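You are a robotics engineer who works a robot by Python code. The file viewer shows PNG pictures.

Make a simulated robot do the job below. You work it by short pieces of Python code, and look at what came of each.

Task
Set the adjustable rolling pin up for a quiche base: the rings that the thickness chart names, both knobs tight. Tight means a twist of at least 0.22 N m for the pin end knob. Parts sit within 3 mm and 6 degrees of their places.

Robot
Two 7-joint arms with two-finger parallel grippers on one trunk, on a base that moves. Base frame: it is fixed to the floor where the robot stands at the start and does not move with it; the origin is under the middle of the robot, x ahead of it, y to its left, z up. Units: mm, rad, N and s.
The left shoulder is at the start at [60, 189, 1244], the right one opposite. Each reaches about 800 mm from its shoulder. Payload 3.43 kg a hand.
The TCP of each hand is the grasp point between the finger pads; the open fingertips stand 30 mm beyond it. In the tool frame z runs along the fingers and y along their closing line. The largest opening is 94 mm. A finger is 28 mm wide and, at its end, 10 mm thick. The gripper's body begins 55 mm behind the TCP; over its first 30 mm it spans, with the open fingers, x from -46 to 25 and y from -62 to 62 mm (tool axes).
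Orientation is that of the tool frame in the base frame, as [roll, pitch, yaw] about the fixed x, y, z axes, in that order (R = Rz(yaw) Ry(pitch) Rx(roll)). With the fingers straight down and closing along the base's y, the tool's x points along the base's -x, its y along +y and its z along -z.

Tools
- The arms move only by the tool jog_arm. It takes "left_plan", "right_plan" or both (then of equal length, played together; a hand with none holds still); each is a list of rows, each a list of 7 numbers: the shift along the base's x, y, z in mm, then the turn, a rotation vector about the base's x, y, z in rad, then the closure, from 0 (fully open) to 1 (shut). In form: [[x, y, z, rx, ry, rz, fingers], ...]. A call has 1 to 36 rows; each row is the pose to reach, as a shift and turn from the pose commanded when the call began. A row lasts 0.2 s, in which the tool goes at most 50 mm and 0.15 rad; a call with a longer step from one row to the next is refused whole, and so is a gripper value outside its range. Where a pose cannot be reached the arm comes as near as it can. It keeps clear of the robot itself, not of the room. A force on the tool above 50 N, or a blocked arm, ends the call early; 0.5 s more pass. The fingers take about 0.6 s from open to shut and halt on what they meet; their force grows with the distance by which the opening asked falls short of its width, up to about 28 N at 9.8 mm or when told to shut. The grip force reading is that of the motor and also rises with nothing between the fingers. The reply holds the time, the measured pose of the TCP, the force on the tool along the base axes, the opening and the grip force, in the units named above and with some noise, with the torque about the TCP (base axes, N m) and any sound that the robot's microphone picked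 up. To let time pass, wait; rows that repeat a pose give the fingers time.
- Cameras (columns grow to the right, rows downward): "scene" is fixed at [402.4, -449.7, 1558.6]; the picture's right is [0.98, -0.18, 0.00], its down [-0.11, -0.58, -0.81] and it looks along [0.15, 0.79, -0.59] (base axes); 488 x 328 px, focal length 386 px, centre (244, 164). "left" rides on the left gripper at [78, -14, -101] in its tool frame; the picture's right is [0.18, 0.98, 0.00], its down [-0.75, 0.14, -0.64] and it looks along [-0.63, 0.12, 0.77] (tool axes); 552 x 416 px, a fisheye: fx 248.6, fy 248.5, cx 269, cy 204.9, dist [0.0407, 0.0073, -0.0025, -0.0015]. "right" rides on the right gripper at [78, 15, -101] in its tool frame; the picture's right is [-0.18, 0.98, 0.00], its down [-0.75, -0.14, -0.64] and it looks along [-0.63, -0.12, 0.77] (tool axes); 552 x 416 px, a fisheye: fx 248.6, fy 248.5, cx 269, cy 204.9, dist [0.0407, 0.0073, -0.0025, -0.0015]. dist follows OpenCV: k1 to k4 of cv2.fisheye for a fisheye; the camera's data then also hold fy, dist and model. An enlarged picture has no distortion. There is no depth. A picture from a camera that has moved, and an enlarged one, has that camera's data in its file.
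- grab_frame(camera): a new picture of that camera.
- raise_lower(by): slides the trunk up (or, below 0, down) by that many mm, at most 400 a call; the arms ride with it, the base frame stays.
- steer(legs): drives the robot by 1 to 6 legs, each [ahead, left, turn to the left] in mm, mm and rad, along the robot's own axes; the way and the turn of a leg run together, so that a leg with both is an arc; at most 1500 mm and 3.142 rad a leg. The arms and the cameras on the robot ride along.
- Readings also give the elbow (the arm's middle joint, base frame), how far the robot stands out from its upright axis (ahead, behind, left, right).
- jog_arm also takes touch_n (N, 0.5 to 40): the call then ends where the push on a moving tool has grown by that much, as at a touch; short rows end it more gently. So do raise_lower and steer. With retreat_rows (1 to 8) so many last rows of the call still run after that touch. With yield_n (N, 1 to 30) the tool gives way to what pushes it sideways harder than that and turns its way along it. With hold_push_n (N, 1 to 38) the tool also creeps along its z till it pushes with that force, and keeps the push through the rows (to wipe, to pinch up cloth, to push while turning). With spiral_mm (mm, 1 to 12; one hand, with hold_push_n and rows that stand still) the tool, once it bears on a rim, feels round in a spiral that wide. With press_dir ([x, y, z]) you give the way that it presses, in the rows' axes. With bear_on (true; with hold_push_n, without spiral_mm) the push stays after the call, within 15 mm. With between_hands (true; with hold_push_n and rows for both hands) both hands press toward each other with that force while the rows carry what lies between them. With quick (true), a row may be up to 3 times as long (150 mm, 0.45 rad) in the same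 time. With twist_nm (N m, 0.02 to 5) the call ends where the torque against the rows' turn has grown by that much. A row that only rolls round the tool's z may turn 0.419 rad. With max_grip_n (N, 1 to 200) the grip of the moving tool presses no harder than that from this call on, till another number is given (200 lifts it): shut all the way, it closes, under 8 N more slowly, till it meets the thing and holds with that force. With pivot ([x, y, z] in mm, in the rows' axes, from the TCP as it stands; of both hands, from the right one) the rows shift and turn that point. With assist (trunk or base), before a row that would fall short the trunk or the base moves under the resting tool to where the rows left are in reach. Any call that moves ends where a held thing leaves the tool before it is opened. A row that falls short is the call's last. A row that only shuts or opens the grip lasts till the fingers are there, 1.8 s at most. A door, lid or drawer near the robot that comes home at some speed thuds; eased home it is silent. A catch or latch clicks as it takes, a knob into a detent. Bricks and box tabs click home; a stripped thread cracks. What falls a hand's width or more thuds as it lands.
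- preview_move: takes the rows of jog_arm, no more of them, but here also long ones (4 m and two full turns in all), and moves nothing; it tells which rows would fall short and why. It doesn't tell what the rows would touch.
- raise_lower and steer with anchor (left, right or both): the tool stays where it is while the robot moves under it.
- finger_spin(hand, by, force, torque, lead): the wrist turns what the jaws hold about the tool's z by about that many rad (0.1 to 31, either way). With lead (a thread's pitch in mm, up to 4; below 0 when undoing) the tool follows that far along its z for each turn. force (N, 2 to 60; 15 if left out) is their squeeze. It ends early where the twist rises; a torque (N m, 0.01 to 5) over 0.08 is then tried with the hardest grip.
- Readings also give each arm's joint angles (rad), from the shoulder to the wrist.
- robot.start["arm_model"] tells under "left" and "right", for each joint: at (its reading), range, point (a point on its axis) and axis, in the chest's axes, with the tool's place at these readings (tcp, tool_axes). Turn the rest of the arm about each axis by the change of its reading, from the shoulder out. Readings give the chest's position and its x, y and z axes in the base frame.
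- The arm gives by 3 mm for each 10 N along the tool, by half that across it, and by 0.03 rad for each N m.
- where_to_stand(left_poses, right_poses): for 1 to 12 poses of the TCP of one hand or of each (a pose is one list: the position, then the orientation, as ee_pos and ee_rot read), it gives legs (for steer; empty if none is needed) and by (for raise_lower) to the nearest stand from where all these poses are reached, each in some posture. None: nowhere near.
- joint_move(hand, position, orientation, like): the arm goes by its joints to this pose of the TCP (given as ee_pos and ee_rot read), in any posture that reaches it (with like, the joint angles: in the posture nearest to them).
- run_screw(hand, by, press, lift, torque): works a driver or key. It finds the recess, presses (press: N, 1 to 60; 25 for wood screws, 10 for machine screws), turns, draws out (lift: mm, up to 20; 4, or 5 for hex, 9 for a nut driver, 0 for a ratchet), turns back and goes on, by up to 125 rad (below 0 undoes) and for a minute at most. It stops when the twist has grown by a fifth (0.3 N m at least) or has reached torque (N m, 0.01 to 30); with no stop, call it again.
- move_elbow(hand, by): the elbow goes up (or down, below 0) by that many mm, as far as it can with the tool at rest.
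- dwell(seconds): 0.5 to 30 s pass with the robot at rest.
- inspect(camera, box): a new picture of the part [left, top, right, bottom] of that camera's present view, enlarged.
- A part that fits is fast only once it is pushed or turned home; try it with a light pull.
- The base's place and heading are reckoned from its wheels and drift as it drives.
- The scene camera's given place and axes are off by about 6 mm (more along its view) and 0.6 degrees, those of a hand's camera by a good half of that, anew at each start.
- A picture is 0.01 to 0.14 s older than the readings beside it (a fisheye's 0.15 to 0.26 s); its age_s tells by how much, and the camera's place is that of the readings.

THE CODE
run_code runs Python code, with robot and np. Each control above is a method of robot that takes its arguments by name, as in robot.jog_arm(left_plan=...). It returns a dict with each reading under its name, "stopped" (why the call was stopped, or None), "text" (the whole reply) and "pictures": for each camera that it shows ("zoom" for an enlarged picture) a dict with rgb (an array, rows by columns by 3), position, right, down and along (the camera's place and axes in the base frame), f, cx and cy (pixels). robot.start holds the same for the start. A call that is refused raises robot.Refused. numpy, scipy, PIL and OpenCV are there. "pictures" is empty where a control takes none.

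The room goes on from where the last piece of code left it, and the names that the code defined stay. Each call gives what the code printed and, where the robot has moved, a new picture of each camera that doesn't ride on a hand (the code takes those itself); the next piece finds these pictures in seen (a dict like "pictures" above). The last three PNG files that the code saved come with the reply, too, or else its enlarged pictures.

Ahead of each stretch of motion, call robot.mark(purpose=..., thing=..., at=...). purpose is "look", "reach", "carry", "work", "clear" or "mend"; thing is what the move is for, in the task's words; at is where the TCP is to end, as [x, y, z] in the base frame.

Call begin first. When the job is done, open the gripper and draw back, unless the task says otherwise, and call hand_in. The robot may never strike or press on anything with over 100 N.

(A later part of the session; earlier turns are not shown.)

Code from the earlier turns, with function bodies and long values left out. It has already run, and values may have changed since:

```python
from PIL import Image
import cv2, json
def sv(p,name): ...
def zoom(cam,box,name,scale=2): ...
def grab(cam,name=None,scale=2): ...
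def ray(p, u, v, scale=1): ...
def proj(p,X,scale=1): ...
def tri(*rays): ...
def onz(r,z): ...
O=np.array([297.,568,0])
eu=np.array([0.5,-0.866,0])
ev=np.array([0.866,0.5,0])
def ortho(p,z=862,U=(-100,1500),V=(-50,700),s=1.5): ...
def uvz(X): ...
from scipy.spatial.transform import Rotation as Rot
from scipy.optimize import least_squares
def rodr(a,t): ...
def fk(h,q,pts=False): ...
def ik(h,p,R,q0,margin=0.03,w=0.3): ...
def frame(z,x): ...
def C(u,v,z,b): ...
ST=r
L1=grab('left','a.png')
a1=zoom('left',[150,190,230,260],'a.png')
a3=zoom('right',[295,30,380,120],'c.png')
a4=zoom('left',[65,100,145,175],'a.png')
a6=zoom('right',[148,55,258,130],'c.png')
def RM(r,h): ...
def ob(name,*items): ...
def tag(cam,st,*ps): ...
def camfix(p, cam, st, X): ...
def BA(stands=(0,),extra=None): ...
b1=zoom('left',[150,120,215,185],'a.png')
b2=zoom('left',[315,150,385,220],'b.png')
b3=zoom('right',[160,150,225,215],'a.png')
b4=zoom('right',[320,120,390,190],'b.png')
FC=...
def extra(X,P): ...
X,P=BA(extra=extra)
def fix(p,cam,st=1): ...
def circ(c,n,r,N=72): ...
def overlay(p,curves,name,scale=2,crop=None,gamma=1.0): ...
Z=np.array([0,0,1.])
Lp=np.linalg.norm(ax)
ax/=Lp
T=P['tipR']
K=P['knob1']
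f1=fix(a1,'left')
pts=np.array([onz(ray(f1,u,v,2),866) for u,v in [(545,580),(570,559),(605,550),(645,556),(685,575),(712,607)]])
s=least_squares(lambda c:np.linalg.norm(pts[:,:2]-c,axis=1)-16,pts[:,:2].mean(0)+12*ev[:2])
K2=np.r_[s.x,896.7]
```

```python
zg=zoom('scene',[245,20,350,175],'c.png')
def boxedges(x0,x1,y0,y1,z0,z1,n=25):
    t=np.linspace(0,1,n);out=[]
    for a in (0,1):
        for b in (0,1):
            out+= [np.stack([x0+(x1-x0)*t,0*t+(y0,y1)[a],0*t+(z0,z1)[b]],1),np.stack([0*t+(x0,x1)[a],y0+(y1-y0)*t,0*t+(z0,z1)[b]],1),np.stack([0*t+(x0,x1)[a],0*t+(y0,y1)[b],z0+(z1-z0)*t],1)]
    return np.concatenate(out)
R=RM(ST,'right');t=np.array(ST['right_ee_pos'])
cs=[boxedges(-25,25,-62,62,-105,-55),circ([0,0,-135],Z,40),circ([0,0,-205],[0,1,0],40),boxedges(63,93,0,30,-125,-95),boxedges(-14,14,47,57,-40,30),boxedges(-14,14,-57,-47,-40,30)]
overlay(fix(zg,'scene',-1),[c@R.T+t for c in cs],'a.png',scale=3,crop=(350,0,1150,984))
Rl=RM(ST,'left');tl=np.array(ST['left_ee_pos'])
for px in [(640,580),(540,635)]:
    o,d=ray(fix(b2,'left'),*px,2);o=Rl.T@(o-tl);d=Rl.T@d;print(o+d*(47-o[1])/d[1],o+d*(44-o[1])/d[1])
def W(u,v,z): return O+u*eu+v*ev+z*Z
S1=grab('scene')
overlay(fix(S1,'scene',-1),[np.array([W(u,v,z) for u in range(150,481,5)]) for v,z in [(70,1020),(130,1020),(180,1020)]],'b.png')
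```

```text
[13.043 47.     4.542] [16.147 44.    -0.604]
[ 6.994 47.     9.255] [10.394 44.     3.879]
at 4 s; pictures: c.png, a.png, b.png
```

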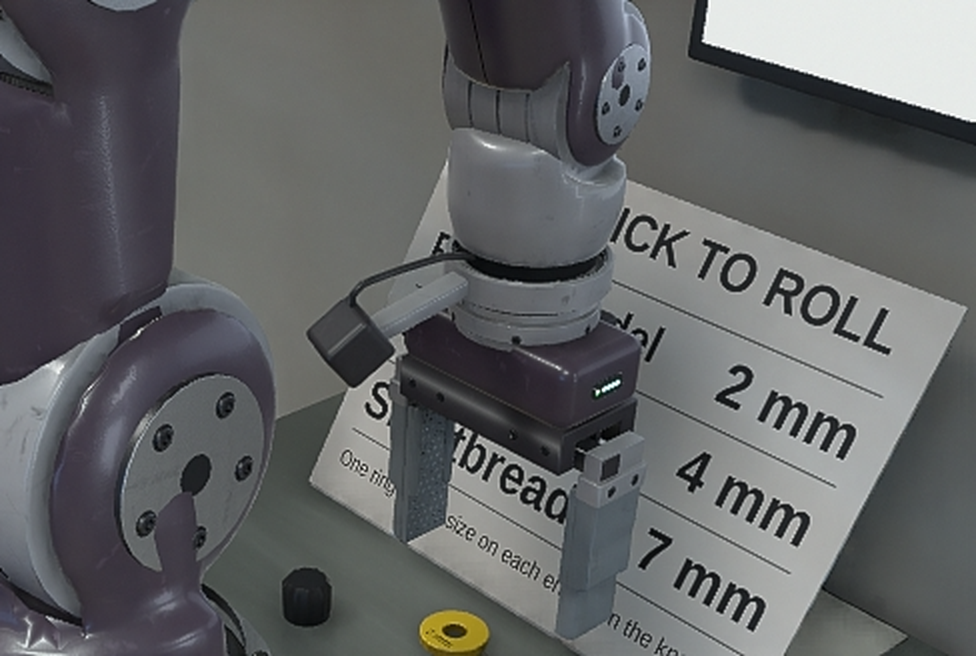

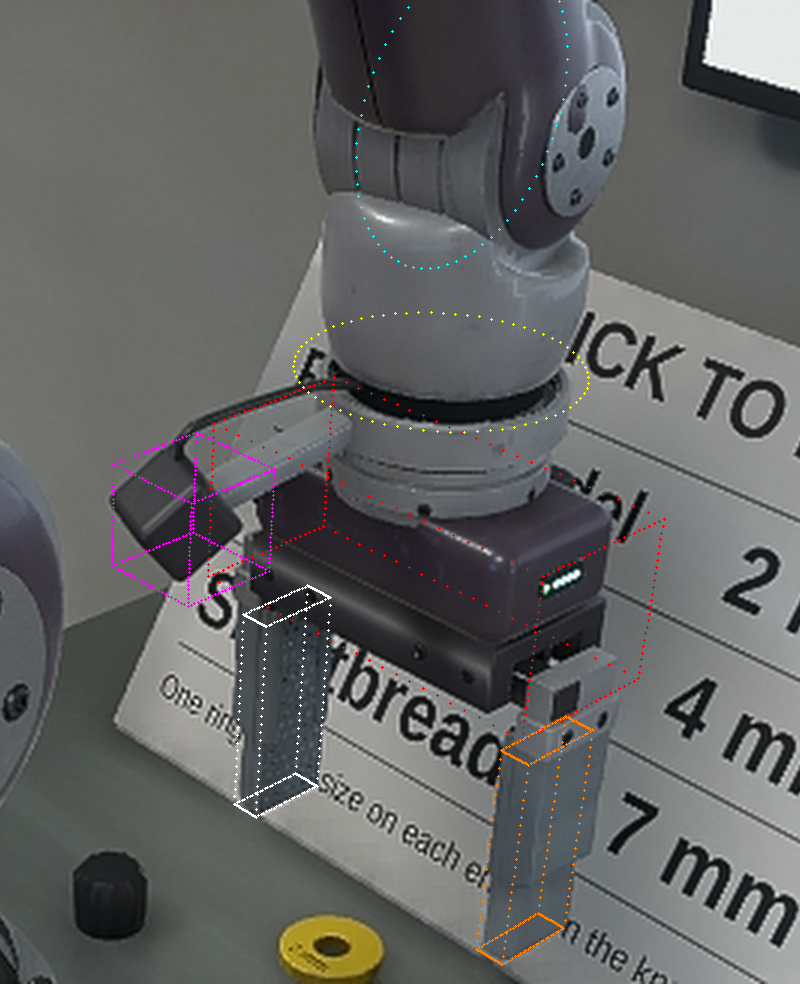

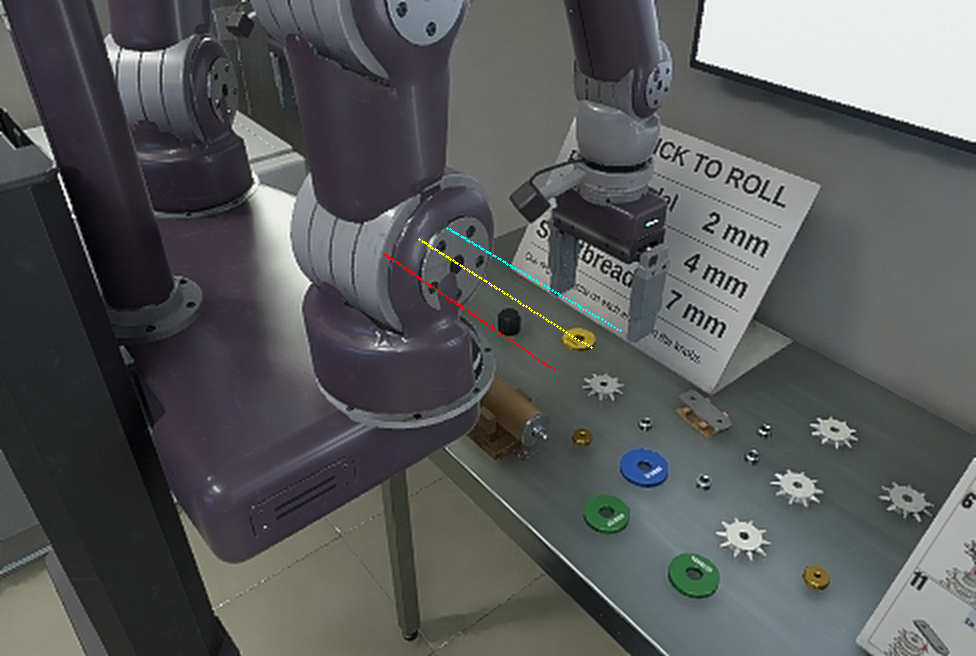

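```python
def cyl(r,z0,z1): return np.concatenate([circ([0,0,z],Z,r,16) for z in np.linspace(z0,z1,8)])
def gripcloud(h,op=94):
    cy=-14 if h=='left' else 15
    return np.concatenate([boxedges(-25,25,-56,56,-108,-55,8),boxedges(-52,-25,-30,30,-115,-70,6),boxedges(-14,14,op/2,op/2+10,0,30,5),boxedges(-14,14,-op/2-10,-op/2,0,30,5),
       boxedges(-14,14,op/2,op/2+16,-65,0,6),boxedges(-14,14,-op/2-16,-op/2,-65,0,6),cyl(42,-245,-108),boxedges(60,98,cy-18,cy+18,-128,-90,4)])
def chart_d(Pw):
    d=Pw-O;u=d@eu;v=d@ev;z=d[:,2]
    n=np.array([-258,155.]);n/=np.linalg.norm(n)
    df=np.maximum((v-333)*n[0]+(z-870)*n[1],z-1130)
    du=np.maximum(113-u,u-532)
    return np.hypot(np.maximum(df,0),np.maximum(du,0))
def chest(st,dz=0): return np.array(st['chest position'])+dz*Z,np.array(st['chest axes']).T
def ikw(h,p,R,q0,st,dz=0,**k):
    c,A=chest(st,dz); return ik(h,A.T@(p-c),A.T@R,q0,**k)
def armpts(h,q,st,dz=0):
    c,A=chest(st,dz); return fk(h,q,True)[2]@A.T+c
def Rtilt(pitch,yaw):
    # fingers point 'pitch' deg below level, heading 'yaw' deg to the right of the bench's depth; camera on top
    hd=np.cos(np.radians(yaw))*ev+np.sin(np.radians(yaw))*eu;p=np.radians(pitch)
    return frame(hd*np.cos(p)-Z*np.sin(p),hd*np.sin(p)+Z*np.cos(p))
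print('model check',fk('left',ST['left_joint angles'])[0]@chest(ST)[1].T+chest(ST)[0],ST['left_ee_pos'])
FL=np.diag([-1,-1,1.])
for dz in (0,-70,-130):
  for pitch in (25,35,45):
    for yaw in (15,25,35):
      for camtop in (1,0):
        R=Rtilt(pitch,yaw)
        if not camtop: R=R@FL
        p=np.r_[K2[:2],886]-R[:,2]*20
        q,e=ikw('left',p,R,np.array([.3,1.3,0.1,.7,0,0,2.5*camtop]),ST,dz)
        G=gripcloud('left',66)@R.T+p; A=armpts('left',q,ST,dz); fa=A[3]+np.linspace(0,1,10)[:,None]*(A[5]-A[3])
        if e<15: print(dz,pitch,yaw,camtop,'err %.1f chart %.0f forearm %.0f low %.0f'%(e,chart_d(G).min(),chart_d(fa).min()-45,G[:,2].min()),q.round(2))
```

```text
model check [ 346.787  659.152 1183.71 ] [346.9, 659.4, 1183.9]
0 25 15 0 err 0.0 chart 4 forearm 106 low 844 [ 0.38  1.89  0.    0.61 -1.02 -0.69  0.59]
0 25 25 0 err 6.4 chart 4 forearm 124 low 844 [ 0.43  2.15 -0.21  0.34 -1.47 -0.75  0.98]
0 35 15 1 err 0.0 chart 3 forearm 104 low 869 [0.36 1.76 0.45 0.06 1.55 0.49 1.21]
0 35 15 0 err 0.0 chart 3 forearm 104 low 869 [ 0.36  1.81 -0.03  0.72 -1.19 -0.54  0.75]
0 35 25 1 err 0.7 chart 3 forearm 119 low 869 [ 0.41  2.09 -0.21  0.34  1.37  0.67  1.26]
0 35 25 0 err 0.8 chart 3 forearm 119 low 869 [ 0.41  2.09 -0.21  0.34 -1.77 -0.67  1.25]
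0 45 15 1 err 0.0 chart 3 forearm 95 low 869 [0.33 1.74 0.38 0.06 1.03 0.48 1.72]
0 45 15 0 err 0.0 chart 3 forearm 95 low 869 [ 0.33  1.8  -0.12  0.73 -1.65 -0.41  1.22]
0 45 25 1 err 1.4 chart 3 forearm 108 low 869 [ 0.37  2.04 -0.21  0.34  1.02  0.64  1.59]
0 45 25 0 err 1.4 chart 3 forearm 108 low 869 [ 0.37  2.04 -0.21  0.34 -2.12 -0.63  1.59]
-70 25 15 0 err 0.0 chart 4 forearm 106 low 844 [ 0.38  1.51  0.2   0.91 -0.92 -0.75  0.46]
-70 25 25 0 err 0.0 chart 4 forearm 124 low 844 [ 0.44  1.65  0.05  0.8  -1.27 -0.81  0.69]
-70 25 35 0 err 0.0 chart 5 forearm 142 low 844 [ 0.48  1.94 -0.16  0.45 -1.66 -0.93  1.05]
-70 35 15 1 err 0.0 chart 3 forearm 104 low 869 [0.36 1.33 0.87 0.06 1.53 0.49 1.23]
-70 35 15 0 err 0.0 chart 3 forearm 104 low 869 [ 0.36  1.48  0.09  0.99 -1.09 -0.56  0.63]
-70 35 25 1 err 0.0 chart 3 forearm 119 low 869 [0.41 1.48 0.65 0.06 1.33 0.68 1.3 ]
-70 35 25 0 err 0.0 chart 3 forearm 119 low 869 [ 0.41  1.59 -0.    0.87 -1.47 -0.66  0.88]
-70 35 35 1 err 0.0 chart 5 forearm 134 low 869 [0.44 1.8  0.19 0.06 1.15 0.89 1.4 ]
-70 35 35 0 err 0.0 chart 5 forearm 134 low 869 [ 0.44  1.78 -0.11  0.59 -1.82 -0.82  1.15]
-70 45 15 1 err 0.0 chart 3 forearm 95 low 869 [0.33 1.32 0.79 0.06 1.01 0.48 1.74]
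-70 45 15 0 err 0.0 chart 3 forearm 95 low 869 [ 0.33  1.51 -0.05  1.02 -1.5  -0.4   1.05]
-70 45 25 1 err 0.0 chart 3 forearm 108 low 869 [0.37 1.46 0.58 0.08 0.98 0.66 1.64]
-70 45 25 0 err 0.0 chart 3 forearm 108 low 869 [ 0.37  1.58 -0.07  0.86 -1.83 -0.56  1.24]
-70 45 35 1 err 0.0 chart 4 forearm 120 low 869 [0.4  1.69 0.15 0.24 0.95 0.83 1.55]
-70 45 35 0 err 0.0 chart 4 forearm 120 low 869 [ 0.4   1.75 -0.13  0.58 -2.11 -0.77  1.42]
-130 25 15 0 err 0.0 chart 4 forearm 106 low 844 [ 0.38  1.29  0.24  1.08 -0.91 -0.75  0.45]
-130 25 25 0 err 0.0 chart 4 forearm 124 low 844 [ 0.44  1.4   0.12  0.99 -1.25 -0.82  0.65]
-130 25 35 1 err 0.0 chart 5 forearm 142 low 869 [0.48 1.45 0.37 0.46 1.51 0.93 1.  ]
-130 25 35 0 err 0.0 chart 5 forearm 142 low 844 [ 0.48  1.56  0.01  0.8  -1.56 -0.93  0.88]
-130 35 15 1 err 0.0 chart 3 forearm 104 low 869 [0.36 1.06 1.07 0.06 1.42 0.5  1.35]
-130 35 15 0 err 0.0 chart 3 forearm 104 low 869 [ 0.36  1.28  0.11  1.16 -1.11 -0.56  0.65]
-130 35 25 1 err 0.0 chart 3 forearm 119 low 869 [0.41 1.19 0.89 0.06 1.28 0.69 1.37]
-130 35 25 0 err 0.0 chart 3 forearm 119 low 869 [ 0.41  1.38  0.04  1.05 -1.46 -0.66  0.87]
-130 35 35 1 err 0.0 chart 5 forearm 134 low 869 [0.44 1.4  0.6  0.06 1.16 0.89 1.39]
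-130 35 35 0 err 0.0 chart 5 forearm 134 low 869 [ 0.44  1.5  -0.03  0.85 -1.76 -0.81  1.06]
-130 45 15 1 err 0.0 chart 3 forearm 95 low 869 [0.33 1.05 0.93 0.18 0.98 0.49 1.78]
-130 45 15 0 err 0.0 chart 3 forearm 95 low 869 [ 0.33  1.07  0.98  0.06  0.92  0.52 -1.29]
-130 45 25 1 err 0.0 chart 3 forearm 108 low 869 [0.37 1.16 0.71 0.28 1.01 0.65 1.6 ]
-130 45 25 0 err 0.0 chart 3 forearm 108 low 869 [ 0.37  1.38 -0.04  1.03 -1.84 -0.56  1.25]
-130 45 35 1 err 0.0 chart 4 forearm 120 low 869 [0.4  1.34 0.4  0.37 0.97 0.81 1.5 ]
-130 45 35 0 err 0.0 chart 4 forearm 120 low 869 [ 0.4   1.49 -0.07  0.82 -2.06 -0.75  1.35]
at 4 s; pictures: none, as the robot has not moved
```

```python
def segd(Q,a,b):
    a=np.array(a,float);b=np.array(b,float);t=np.clip((Q-a)@(b-a)/((b-a)@(b-a)),0,1);return np.linalg.norm(Q-a-t[:,None]*(b-a),axis=1)
def chart_d(Pw,foot=False):
    d=Pw-O;u=d@eu;Q=np.stack([d@ev,d[:,2]],1)
    df=segd(Q,(338,868),(530,868)) if foot else np.maximum(segd(Q,(338,870),(493,1128))-4,0)
    return np.hypot(df,np.maximum(np.maximum(113-u,u-532),0))
for dz in (0,-40,-80):
  for pitch in (40,50,60):
    for yaw in (15,22,30):
        R=Rtilt(pitch,yaw)@FL
        p=np.r_[K2[:2],886]-R[:,2]*20
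        q,e=ikw('left',p,R,np.array([.3,1.3,0.1,.9,-1.5,-.5,1]),ST,dz)
        G=gripcloud('left',64)@R.T+p
        print(dz,pitch,yaw,'err %.1f chart %.0f foot %.0f low %.0f camlow %.0f'%(e,chart_d(G).min(),chart_d(G,True).min(),G[:,2].min(),G[-48:,2].min()),q.round(2))
```

```text
0 40 15 err 0.0 chart 9 foot 9 low 869 camlow 882 [ 0.35  1.74  0.07  0.63 -1.41 -0.46  0.98]
0 40 22 err 0.0 chart 16 foot 11 low 869 camlow 882 [ 0.38  1.89 -0.08  0.53 -1.72 -0.56  1.2 ]
0 40 30 err 8.5 chart 23 foot 13 low 869 camlow 882 [ 0.4   2.06 -0.21  0.34 -1.96 -0.7   1.37]
0 50 15 err 0.0 chart 7 foot 10 low 869 camlow 907 [ 0.32  1.81 -0.1   0.63 -2.04 -0.4   1.62]
0 50 22 err 0.3 chart 13 foot 11 low 869 camlow 907 [ 0.34  2.01 -0.21  0.35 -2.3  -0.61  1.81]
0 50 30 err 10.9 chart 19 foot 14 low 869 camlow 907 [ 0.36  2.01 -0.21  0.34 -2.28 -0.68  1.67]
0 60 15 err 5.2 chart 4 foot 11 low 870 camlow 932 [ 0.28  1.97 -0.21  0.34 -2.69 -0.62  2.29]
0 60 22 err 11.0 chart 9 foot 12 low 870 camlow 932 [ 0.3   1.97 -0.21  0.34 -2.62 -0.66  2.11]
0 60 30 err 18.7 chart 15 foot 14 low 870 camlow 932 [ 0.32  1.97 -0.21  0.34 -2.57 -0.71  1.94]
-40 40 15 err 0.0 chart 9 foot 9 low 869 camlow 882 [ 0.35  1.52  0.19  0.77 -1.33 -0.46  0.88]
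-40 40 22 err 0.0 chart 16 foot 11 low 869 camlow 882 [ 0.38  1.62  0.06  0.73 -1.58 -0.55  1.04]
-40 40 30 err 0.0 chart 23 foot 13 low 869 camlow 882 [ 0.41  1.79 -0.08  0.57 -1.87 -0.7   1.24]
-40 50 15 err 0.0 chart 7 foot 10 low 869 camlow 907 [ 0.32  1.6  -0.03  0.83 -1.91 -0.38  1.47]
-40 50 22 err 0.0 chart 13 foot 11 low 869 camlow 907 [ 0.34  1.67 -0.06  0.72 -2.07 -0.51  1.53]
-40 50 30 err 0.0 chart 19 foot 14 low 869 camlow 907 [ 0.37  1.83 -0.15  0.48 -2.26 -0.7   1.64]
-40 60 15 err 0.0 chart 4 foot 11 low 870 camlow 932 [ 0.29  1.71 -0.11  0.62 -2.61 -0.54  2.2 ]
-40 60 22 err 0.0 chart 9 foot 12 low 870 camlow 932 [ 0.31  1.84 -0.18  0.41 -2.64 -0.71  2.13]
-40 60 30 err 7.5 chart 15 foot 14 low 870 camlow 932 [ 0.32  1.9  -0.21  0.34 -2.6  -0.8   1.99]
-80 40 15 err 0.0 chart 9 foot 9 low 869 camlow 882 [ 0.35  1.36  0.24  0.89 -1.31 -0.47  0.86]
-80 40 22 err 0.0 chart 16 foot 11 low 869 camlow 882 [ 0.38  1.45  0.13  0.86 -1.55 -0.56  0.99]
-80 40 30 err 0.0 chart 23 foot 13 low 869 camlow 882 [ 0.41  1.57  0.02  0.75 -1.79 -0.68  1.14]
-80 50 15 err 0.0 chart 7 foot 10 low 869 camlow 907 [ 0.32  1.45  0.    0.95 -1.88 -0.38  1.44]
-80 50 22 err 0.0 chart 13 foot 11 low 869 camlow 907 [ 0.34  1.5  -0.02  0.86 -2.03 -0.49  1.49]
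-80 50 30 err 0.0 chart 19 foot 14 low 869 camlow 907 [ 0.37  1.59 -0.06  0.71 -2.17 -0.65  1.53]
-80 60 15 err 0.0 chart 4 foot 11 low 870 camlow 932 [ 0.29  1.53 -0.07  0.78 -2.58 -0.51  2.16]
-80 60 22 err 0.0 chart 9 foot 12 low 870 camlow 932 [ 0.31  1.59 -0.09  0.68 -2.57 -0.62  2.04]
-80 60 30 err 0.0 chart 15 foot 14 low 870 camlow 932 [ 0.33  1.73 -0.16  0.47 -2.6  -0.81  1.98]
at 4 s; pictures: none, as the robot has not moved
```

```python
from scipy.interpolate import PchipInterpolator
from scipy.spatial.transform import Slerp
def state(n=6):
    rs=[robot.grab_frame(camera='scene') for _ in range(n)]
    return rs
rs=state(3); print([ (k,rs[0][k],rs[1][k]) for k in rs[0] if k not in('pictures',)])
def mkpath(p0,R0,g0,wps,step=42,astep=0.135,n=None,ease=True):
    # wps: list of (pos,R,grip); smooth path through them
    Ps=np.array([p0]+[w[0] for w in wps],float);Rs=Rot.from_matrix([R0]+[w[1] for w in wps]);gs=[g0]+[w[2] for w in wps]
    d=[max(np.linalg.norm(Ps[i+1]-Ps[i])/step,(Rs[i+1]*Rs[i].inv()).magnitude()/astep,0.3)*(wps[i][3] if len(wps[i])>3 else 1) for i in range(len(wps))]
    s=np.r_[0,np.cumsum(d)];pc=PchipInterpolator(s,Ps);sl=Slerp(s,Rs)
    N=n or int(np.ceil(s[-1]))+(1 if ease and s[-1]>1 else 0)
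    while True:
        w=np.ones(N)
        if ease and N>2: w[0]=.55;w[-1]=.45
        t=np.minimum(np.cumsum(w)/w.sum()*s[-1],s[-1]);pp=pc(t);rr=sl(t)
        allp=np.vstack([Ps[0],pp]);allr=Rot.concatenate([Rs[0],rr])
        if np.linalg.norm(np.diff(allp,axis=0),axis=1).max()<49.5 and (allr[1:]*allr[:-1].inv()).magnitude().max()<0.149: break
        if n: raise ValueError('too fast')
        N+=1
    return [list(map(float,np.r_[pp[i]-Ps[0],(rr[i]*Rs[0].inv()).as_rotvec(),np.interp(t[i],s,gs)])) for i in range(N)]
GR={'left':0.,'right':0.}
def pose(h): return np.array(ST[h+'_ee_pos']),RM(ST,h)
def plans(left=None,right=None,**k):
    w={h:v for h,v in (('left',left),('right',right)) if v}
    pl={h:mkpath(*pose(h),GR[h],v,**k) for h,v in w.items()}
    N=max(len(v) for v in pl.values())
    k.pop('n',None)
    return {h+'_plan':(pl[h] if len(pl[h])==N else mkpath(*pose(h),GR[h],w[h],n=N,**k)) for h in w}
def show(r):
    print('stopped:',r['stopped'],'t',r['clock'],[l for l in r['text'].split('\n') if 'sound' in l.lower() or 'heard' in l.lower() or 'short' in l.lower()])
    for h in ('left','right'):
        print(' ',h,r[h+'_ee_pos'],'uvz',uvz(r[h+'_ee_pos']).round(1),'rot',r[h+'_ee_rot'],'F',r[h+'_force'],'T',r[h+'_torque'],'open',r[h+'_opening'],'grip',r[h+'_grip_force'],'q',r[h+'_joint angles'])
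def run(pl,**k):
    global ST
    r=robot.jog_arm(**pl,**k);ST=r
    for h in ('left','right'):
        if h+'_plan' in pl: GR[h]=pl[h+'_plan'][-1][6]
    show(r);return r
def g(op): return float(np.clip(1-op/94,0,1))
RK=Rtilt(47,32)@FL; pK=np.r_[K2[:2],886]-RK[:,2]*20
pl=plans(left=[(pK-RK[:,2]*70,RK,g(62)),(pK,RK,g(62))])
print(robot.preview_move(**pl)['text'])
```

```text
[('stopped', None, None), ('text', 'taken', 'taken'), ('taken', '', '')]
left hand would fall short: row 12, 13 (row 12: the arm is stretched; short by 5.0 mm and 0.0 rad; the last pose is in reach with the trunk moved by -50.0 mm; with assist the robot looks for a place from which the rows are in reach)
at 4 s; pictures: scene
```

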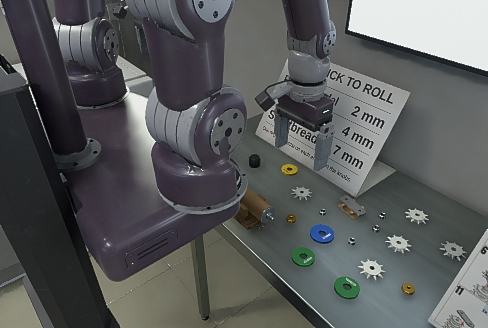

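```python
def sim(h,q,p0,R0,wps,dz=0,verbose=False):
    rows=mkpath(p0,R0,0,wps,step=15,astep=0.05);worst=0;jump=0
    for r_ in rows:
        p=p0+r_[:3];R=Rot.from_rotvec(r_[3:6]).as_matrix()@R0
        q2,e=ikw(h,p,R,q,ST,dz,w=8);worst=max(worst,e);jump=max(jump,abs(q2-q).max());q=q2
        if verbose: print(q.round(2),round(e,1))
    print(h,'end q',q.round(2),'worst',round(worst,1),'jump',round(jump,2));return q
ev2=np.cross(Z,ax); print(ev2)
def Rdown(a):  # camera side turned by a degrees (ccw from above) from facing the robot
    return frame(-Z,Rot.from_rotvec(Z*np.radians(a)).apply(-ev2))
def Rlev(a):   # pointing at the pin's right end, camera up for a=0, rolled by a about the tool's z
    return frame(-ax,Z)@Rot.from_rotvec([0,0,np.radians(a)]).as_matrix()
Pc=W(313,130,1020)
pr,Rr=pose('right');pr=pr-60*Z
for a,b in [(0,-90),(-90,0),(0,0),(0,90),(90,180),(90,90)]:
    print(a,b,'x',uvz(O+Rdown(a)[:,0]).round(1),uvz(O+Rlev(b)[:,0]).round(1))
    pg=np.r_[P['g1'][:2],897.5]
    q=sim('right',np.array(ST['right_joint angles']),pr,Rr,[(pg,Rdown(a),0)],-60)
    q=sim('right',q,pg,Rdown(a),[(pg+40*Z,Rdown(a),0),(Pc+ax*260,Rlev(b),0),(Pc+ax*180,Rlev(b),0)],-60)
```

```text
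[ 0.88   0.475 -0.   ]
0 -90 x [-0. -1.  0.] [-0. -1.  0.]
right end q [ 0.05  0.47  1.    1.77 -0.01 -0.1  -0.02] worst 0.2 jump 0.05
right end q [ 0.42  1.38 -0.08  1.95 -1.96 -1.53  1.47] worst 1.7 jump 0.3
-90 0 x [-1.  0.  0.] [ 0. -0.  1.]
right end q [ 0.05  0.31  1.24  1.59  0.21 -0.    1.33] worst 0.5 jump 0.04
right end q [ 0.35  1.1  -0.21  2.39  1.35  0.93 -0.16] worst 125.9 jump 0.41
0 0 x [-0. -1.  0.] [ 0. -0.  1.]
right end q [ 0.05  0.47  1.    1.77 -0.01 -0.1  -0.02] worst 0.2 jump 0.05
right end q [ 0.35  1.1  -0.22  2.39  1.35  0.93 -0.16] worst 125.9 jump 0.29
0 90 x [-0. -1.  0.] [0. 1. 0.]
right end q [ 0.05  0.47  1.    1.77 -0.01 -0.1  -0.02] worst 0.2 jump 0.05
right end q [ 0.35  1.1  -0.22  2.39  1.35  0.93  1.41] worst 128.5 jump 0.29
90 180 x [ 1. -0.  0.] [-0.  0. -1.]
right end q [ 0.05  0.31  1.24  1.59 -0.36 -0.   -1.24] worst 0.3 jump 0.06
right end q [ 0.42  1.36 -0.04  1.93 -1.96 -1.53 -0.1 ] worst 1.1 jump 0.23
90 90 x [ 1. -0.  0.] [0. 1. 0.]
right end q [ 0.05  0.31  1.24  1.59 -0.36 -0.   -1.24] worst 0.3 jump 0.06
right end q [ 0.42  1.07  0.52  1.59 -1.96 -1.56 -1.6 ] worst 0.4 jump 0.1
at 4 s; pictures: none, as the robot has not moved
```

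```python
robot.mark(purpose='reach',thing='far pin end knob (left hand), first 4 mm ring (right hand)',at=pK.round(1).tolist())
ST=robot.raise_lower(by=-60);show(ST)
def clearance(h,rows):
    p0,R0=pose(h);out=[]
    for r_ in rows:
        G=gripcloud(h,94*(1-r_[6]))@(Rot.from_rotvec(r_[3:6]).as_matrix()@R0).T+p0+r_[:3]
        out.append((int(chart_d(G).min()),int(G[:,2].min())))
    print(h,'chart,low',out);return np.array(out)
pg1=np.r_[P['g1'][:2],897.5]
pl=plans(left=[(pK-RK[:,2]*150-25*eu,RK,g(62)),(pK-RK[:,2]*65,RK,g(62))],right=[(pg1+55*Z,Rdown(0),g(72))])
c=clearance('left',pl['left_plan'])
tx=robot.preview_move(**pl)['text'];print(tx)
if c[:,0].min()>15 and 'short' not in tx:
    run(pl)
    L2=grab('left','a.png');c1=zoom('left',[195,90,325,220],'b.png');c2=zoom('right',[195,65,325,195],'c.png')
```

```text
stopped: None t 5.3 []
  left [345.7, 658.6, 1124.4] uvz [ -54.1   87.5 1124.4] rot [-3.139, -0.001, -2.623] F [0.9, 0.5, -0.6] T [0.0, 0.03, 0.0] open 94.1 grip 0.1 q [0.749, 0.293, 0.286, 1.888, -0.002, 0.675, -0.749]
  right [628.1, 149.1, 1090.2] uvz [ 528.3   77.3 1090.2] rot [-3.139, -0.002, -2.621] F [0.5, 0.1, -0.5] T [0.01, -0.02, 0.0] open 94.1 grip 0.0 q [-0.148, -0.054, 0.658, 2.093, -0.002, 0.447, 0.15]
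left chart,low [(312, 1088), (277, 1076), (242, 1062), (209, 1047), (177, 1031), (147, 1014), (118, 997), (91, 979), (66, 956), (46, 929), (35, 916)]
every row is in reach
stopped: None t 8.2 []
  left [675.1, 747.2, 948.7] uvz [ 33.9 417.  948.7] rot [-3.141, 0.747, 3.109] F [-0.3, 0.2, -1.1] T [-0.03, 0.0, 0.02] open 61.9 grip 0.1 q [0.456, 1.264, 0.258, 0.852, 1.164, 0.675, -1.927]
  right [644.6, 100.0, 952.3] uvz [579.1  67.  952.3] rot [3.139, -0.001, -2.647] F [-0.3, 0.4, 0.5] T [-0.02, -0.01, 0.02] open 72.8 grip 0.0 q [0.054, 0.255, 0.963, 1.895, 0.068, 0.03, -0.096]
at 9 s; pictures: scene, a.png, b.png, c.png
```

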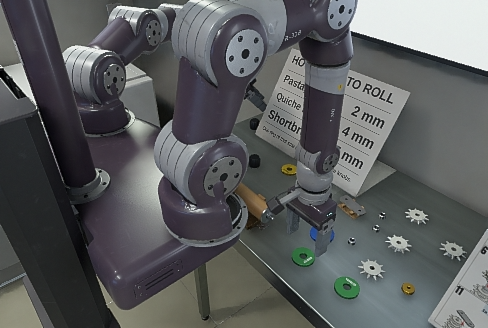

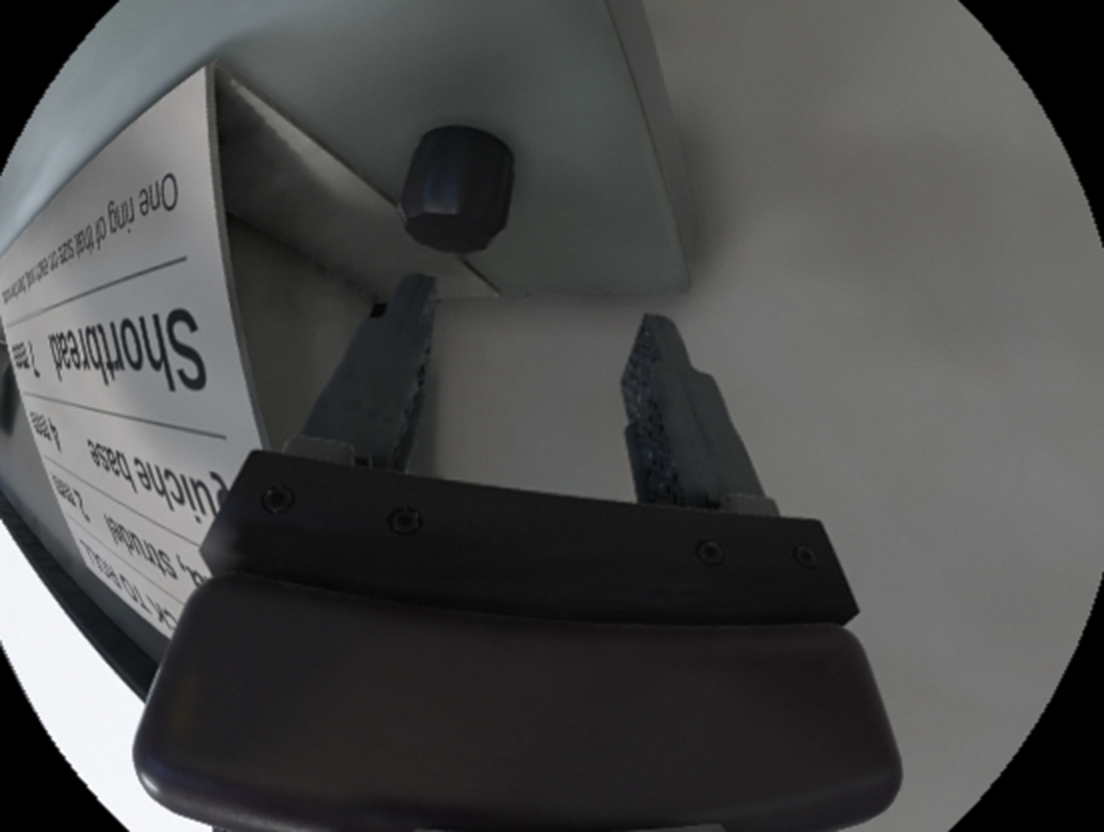

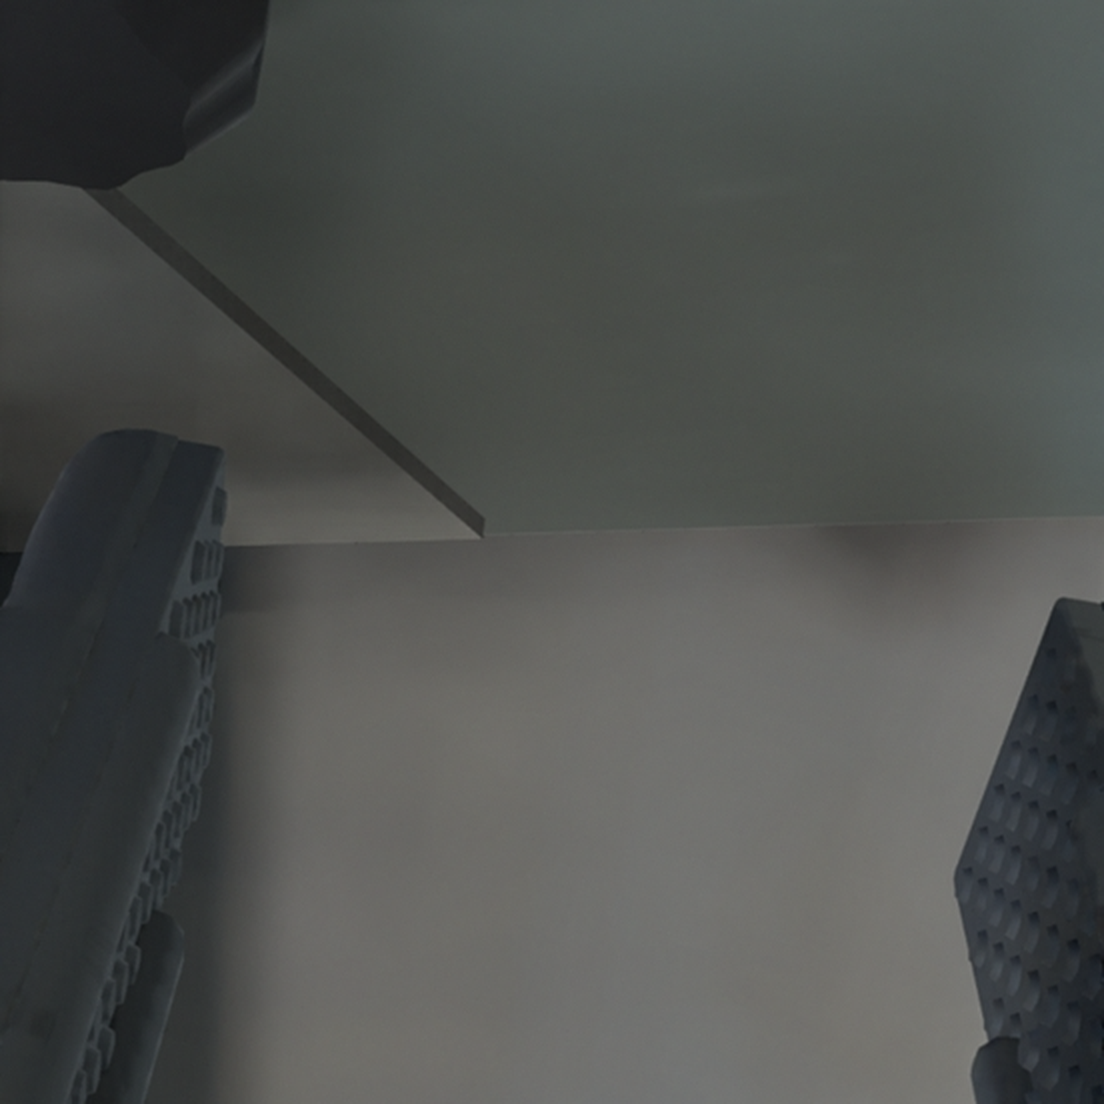

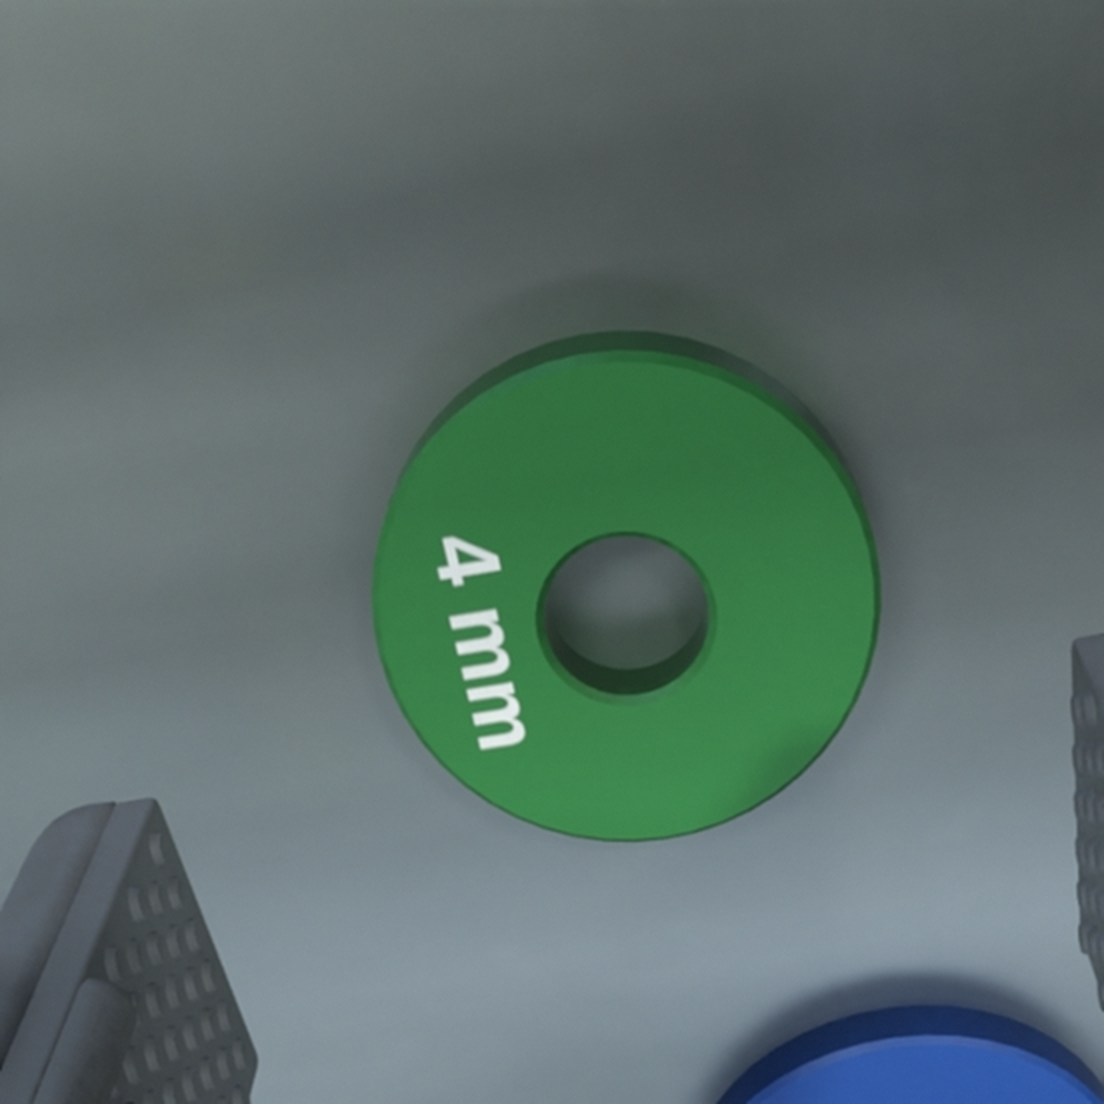

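```python
def contour(score,thr,seed=None,up=3):
    s=cv2.resize(cv2.GaussianBlur(score.astype(np.float32),(0,0),0.7),None,fx=up,fy=up,interpolation=cv2.INTER_CUBIC)
    m=cv2.morphologyEx((s>thr).astype(np.uint8),cv2.MORPH_OPEN,np.ones((5,5),np.uint8))
    cs,_=cv2.findContours(m,cv2.RETR_EXTERNAL,cv2.CHAIN_APPROX_NONE)
    if seed is not None: cs=[c for c in cs if cv2.pointPolygonTest(c,(float(seed[0]*up),float(seed[1]*up)),False)>=0]
    c=max(cs,key=cv2.contourArea)[:,0,:].astype(float);c=(c+0.5)/up-0.5
    H,Wd=score.shape;c=c[(c[:,0]>1)&(c[:,1]>1)&(c[:,0]<Wd-2)&(c[:,1]<H-2)]
    return c[::max(1,len(c)//300)]
from scipy.spatial import ConvexHull
def hulld(uv,pts):
    E=ConvexHull(uv).equations;return (pts@E[:,:2].T+E[:,2]).max(1)
def solid(c,n,prof): return np.concatenate([circ(np.array(c)+np.array(n)*h,n,r) for h,r in prof])
RING=[(0,25.2),(-0.8,26),(-7.2,26),(-8,25.2)]   # from the top face
KNOB=[(0,13.5),(-5,17),(-24,17),(-30,16)]
def green(p):
    a=p['rgb'].astype(float);return (a[...,1]-a[...,0])/(a[...,1]+10)
def dark(p): return -p['rgb'].astype(float)[...,1]
def fitsil(p,pts,c0,n,prof,free=(0,1,2),A=np.eye(3)):
    free=list(free)
    f=lambda x:hulld(proj(p,solid(c0+A[:,free]@x,n,prof)),pts)
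    s=least_squares(f,np.zeros(len(free)),loss='soft_l1',f_scale=1.);s=least_squares(f,s.x,loss='cauchy',f_scale=.7)
    return c0+A[:,free]@s.x,float(np.median(abs(s.fun)))
def dbg(p,pts,curves,name,gamma=.7,scale=2):
    q=dict(p);q['rgb']=p['rgb'].copy()
    for u,v in pts: q['rgb'][int(round(v)),int(round(u))]=(0,0,255)
    overlay(q,curves,name,gamma=gamma,scale=scale)
f2=fix(c2,'right');pts=contour(green(f2),0.25)
G1,e=fitsil(f2,pts,P['g1'],Z,RING);print('ring',G1,e,P['g1'],fitsil(f2,pts,P['g1'],Z,RING,(0,1)))
print(tri(ray(f2,626,617,2),ray(fix(a6,'right'),891,508,2)))
dbg(f2,pts,[solid(G1,Z,RING),circ(G1-Z,Z,8.3)],'a.png')
c1=zoom('left',[185,50,275,140],'c.png');f1=fix(c1,'left');print(f1['rgb'][276,276],f1['rgb'][276,520],f1['rgb'][30,276])
pts=contour(dark(f1),-60,seed=(276,276))
Kn,e=fitsil(f1,pts,K2,Z,KNOB);print('knob',Kn,e,K2,fitsil(f1,pts,K2,Z,KNOB,(0,1)))
dbg(f1,pts,[solid(K2,Z,KNOB)],'b.png')
```

```text
ring [642.205  98.53  876.27 ] 0.2500865233434979 [643.95   99.501 874.301] (array([643.209,  98.544, 874.301]), 1.126309289919277)
(array([645.308,  99.361, 867.892]), [0.2, 0.2])
[70 76 73] [100 111 109] [32 34 34]
Traceback (most recent call last):
  File "code24", line 33, in <module>
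    pts=contour(dark(f1),-60,seed=(276,276))
  File "code24", line 7, in contour
    c=max(cs,key=cv2.contourArea)[:,0,:].astype(float);c=(c+0.5)/up-0.5
      ~~~^^^^^^^^^^^^^^^^^^^^^^^^
ValueError: max() iterable argument is empty
at 9 s; pictures: a.png, c.png
```

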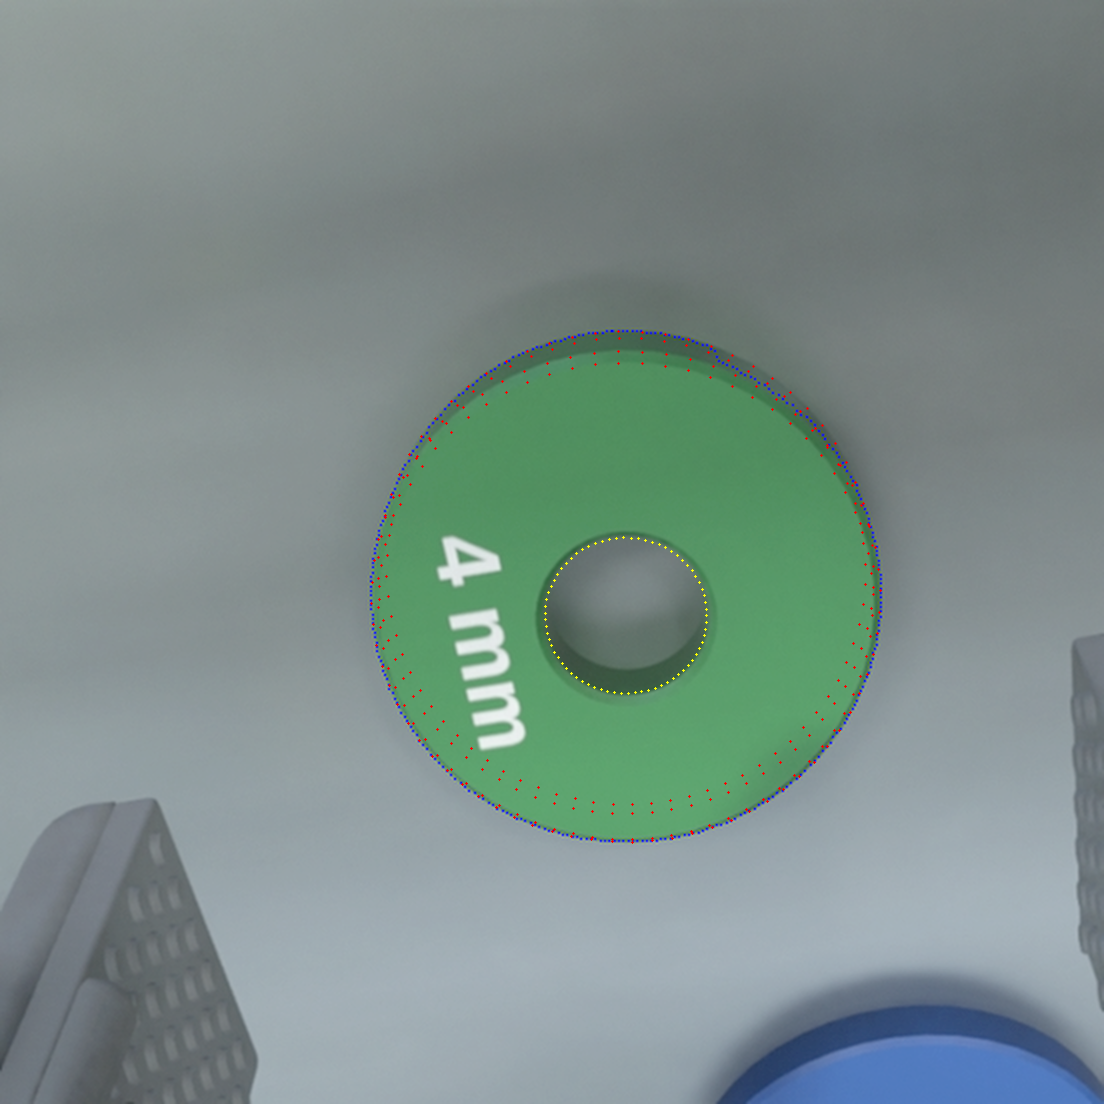

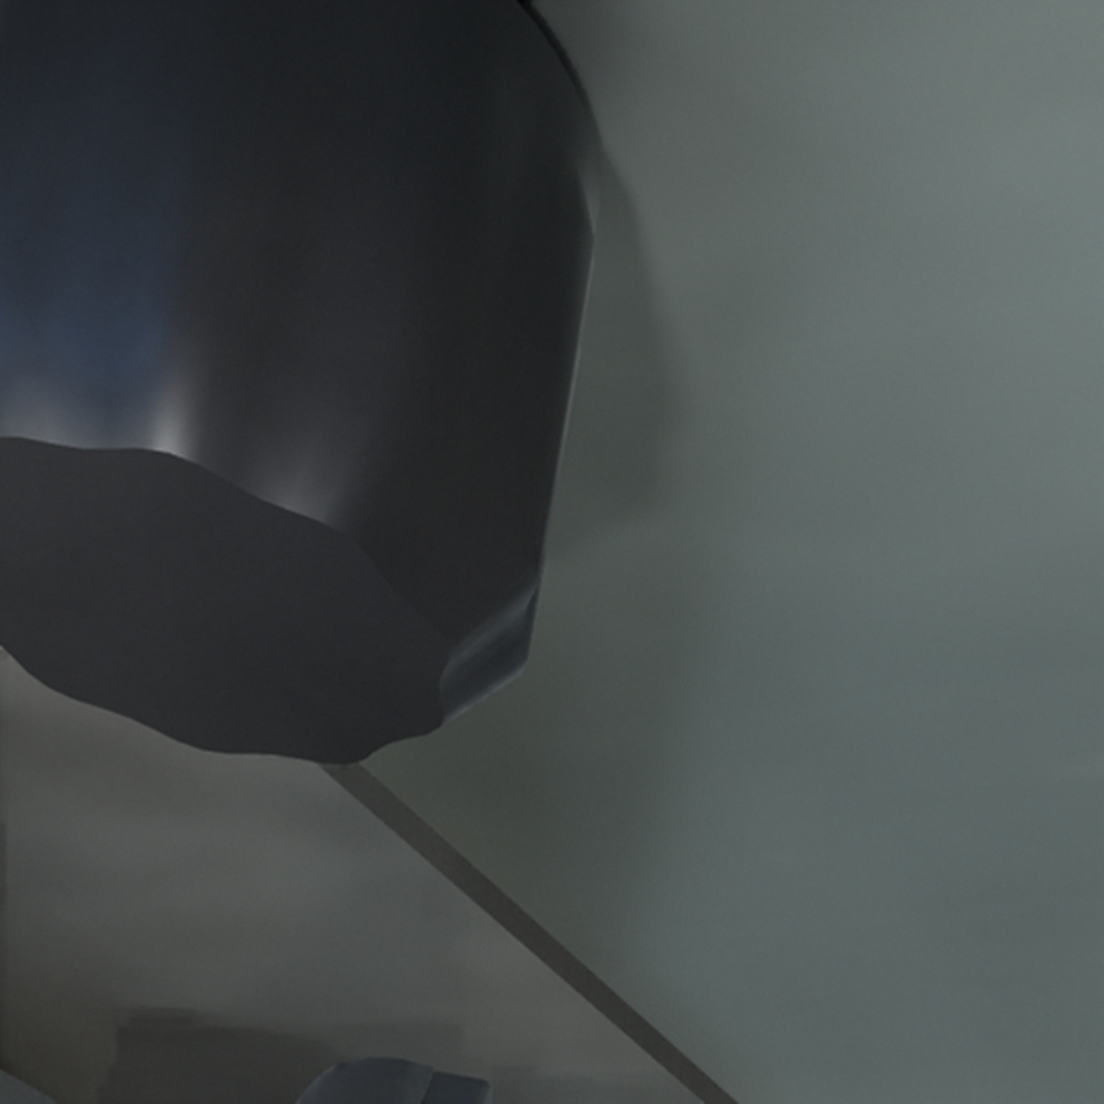

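```python
L2=grab('left','a.png');print(L2['position'],L2['along'],c1['position'],c1['along'])
def around(cam,Xw,half,name='c.png',ref=None):
    ref=ref or grab(cam);u,v=proj(fix(ref,cam,-1 if cam=='scene' else 1),Xw)
    hx=half*1.48 if cam=='scene' else half
    H,Wd=ref['rgb'].shape[:2]
    return fix(zoom(cam,[float(max(0,u-hx)),float(max(0,v-half)),float(min(Wd,u+hx)),float(min(H,v+half))],name),cam,-1 if cam=='scene' else 1)
f1=around('left',K2-15*Z,52)
overlay(f1,[solid(K2,Z,KNOB)],'b.png',gamma=.7)
f2=around('right',G1,45);pts=contour(green(f2),0.25)
G1,e=fitsil(f2,pts,P['g1'],Z,RING);print('ring',G1,e,P['g1'])
```

```text
[546.7 734.2 970.4] [ 0.987  0.085 -0.135] [546.7 734.2 970.4] [ 0.987  0.085 -0.135]
ring [642.1    98.551 876.555] 0.29430603845640135 [643.95   99.501 874.301]
at 9 s; pictures: a.png, b.png, c.png
```

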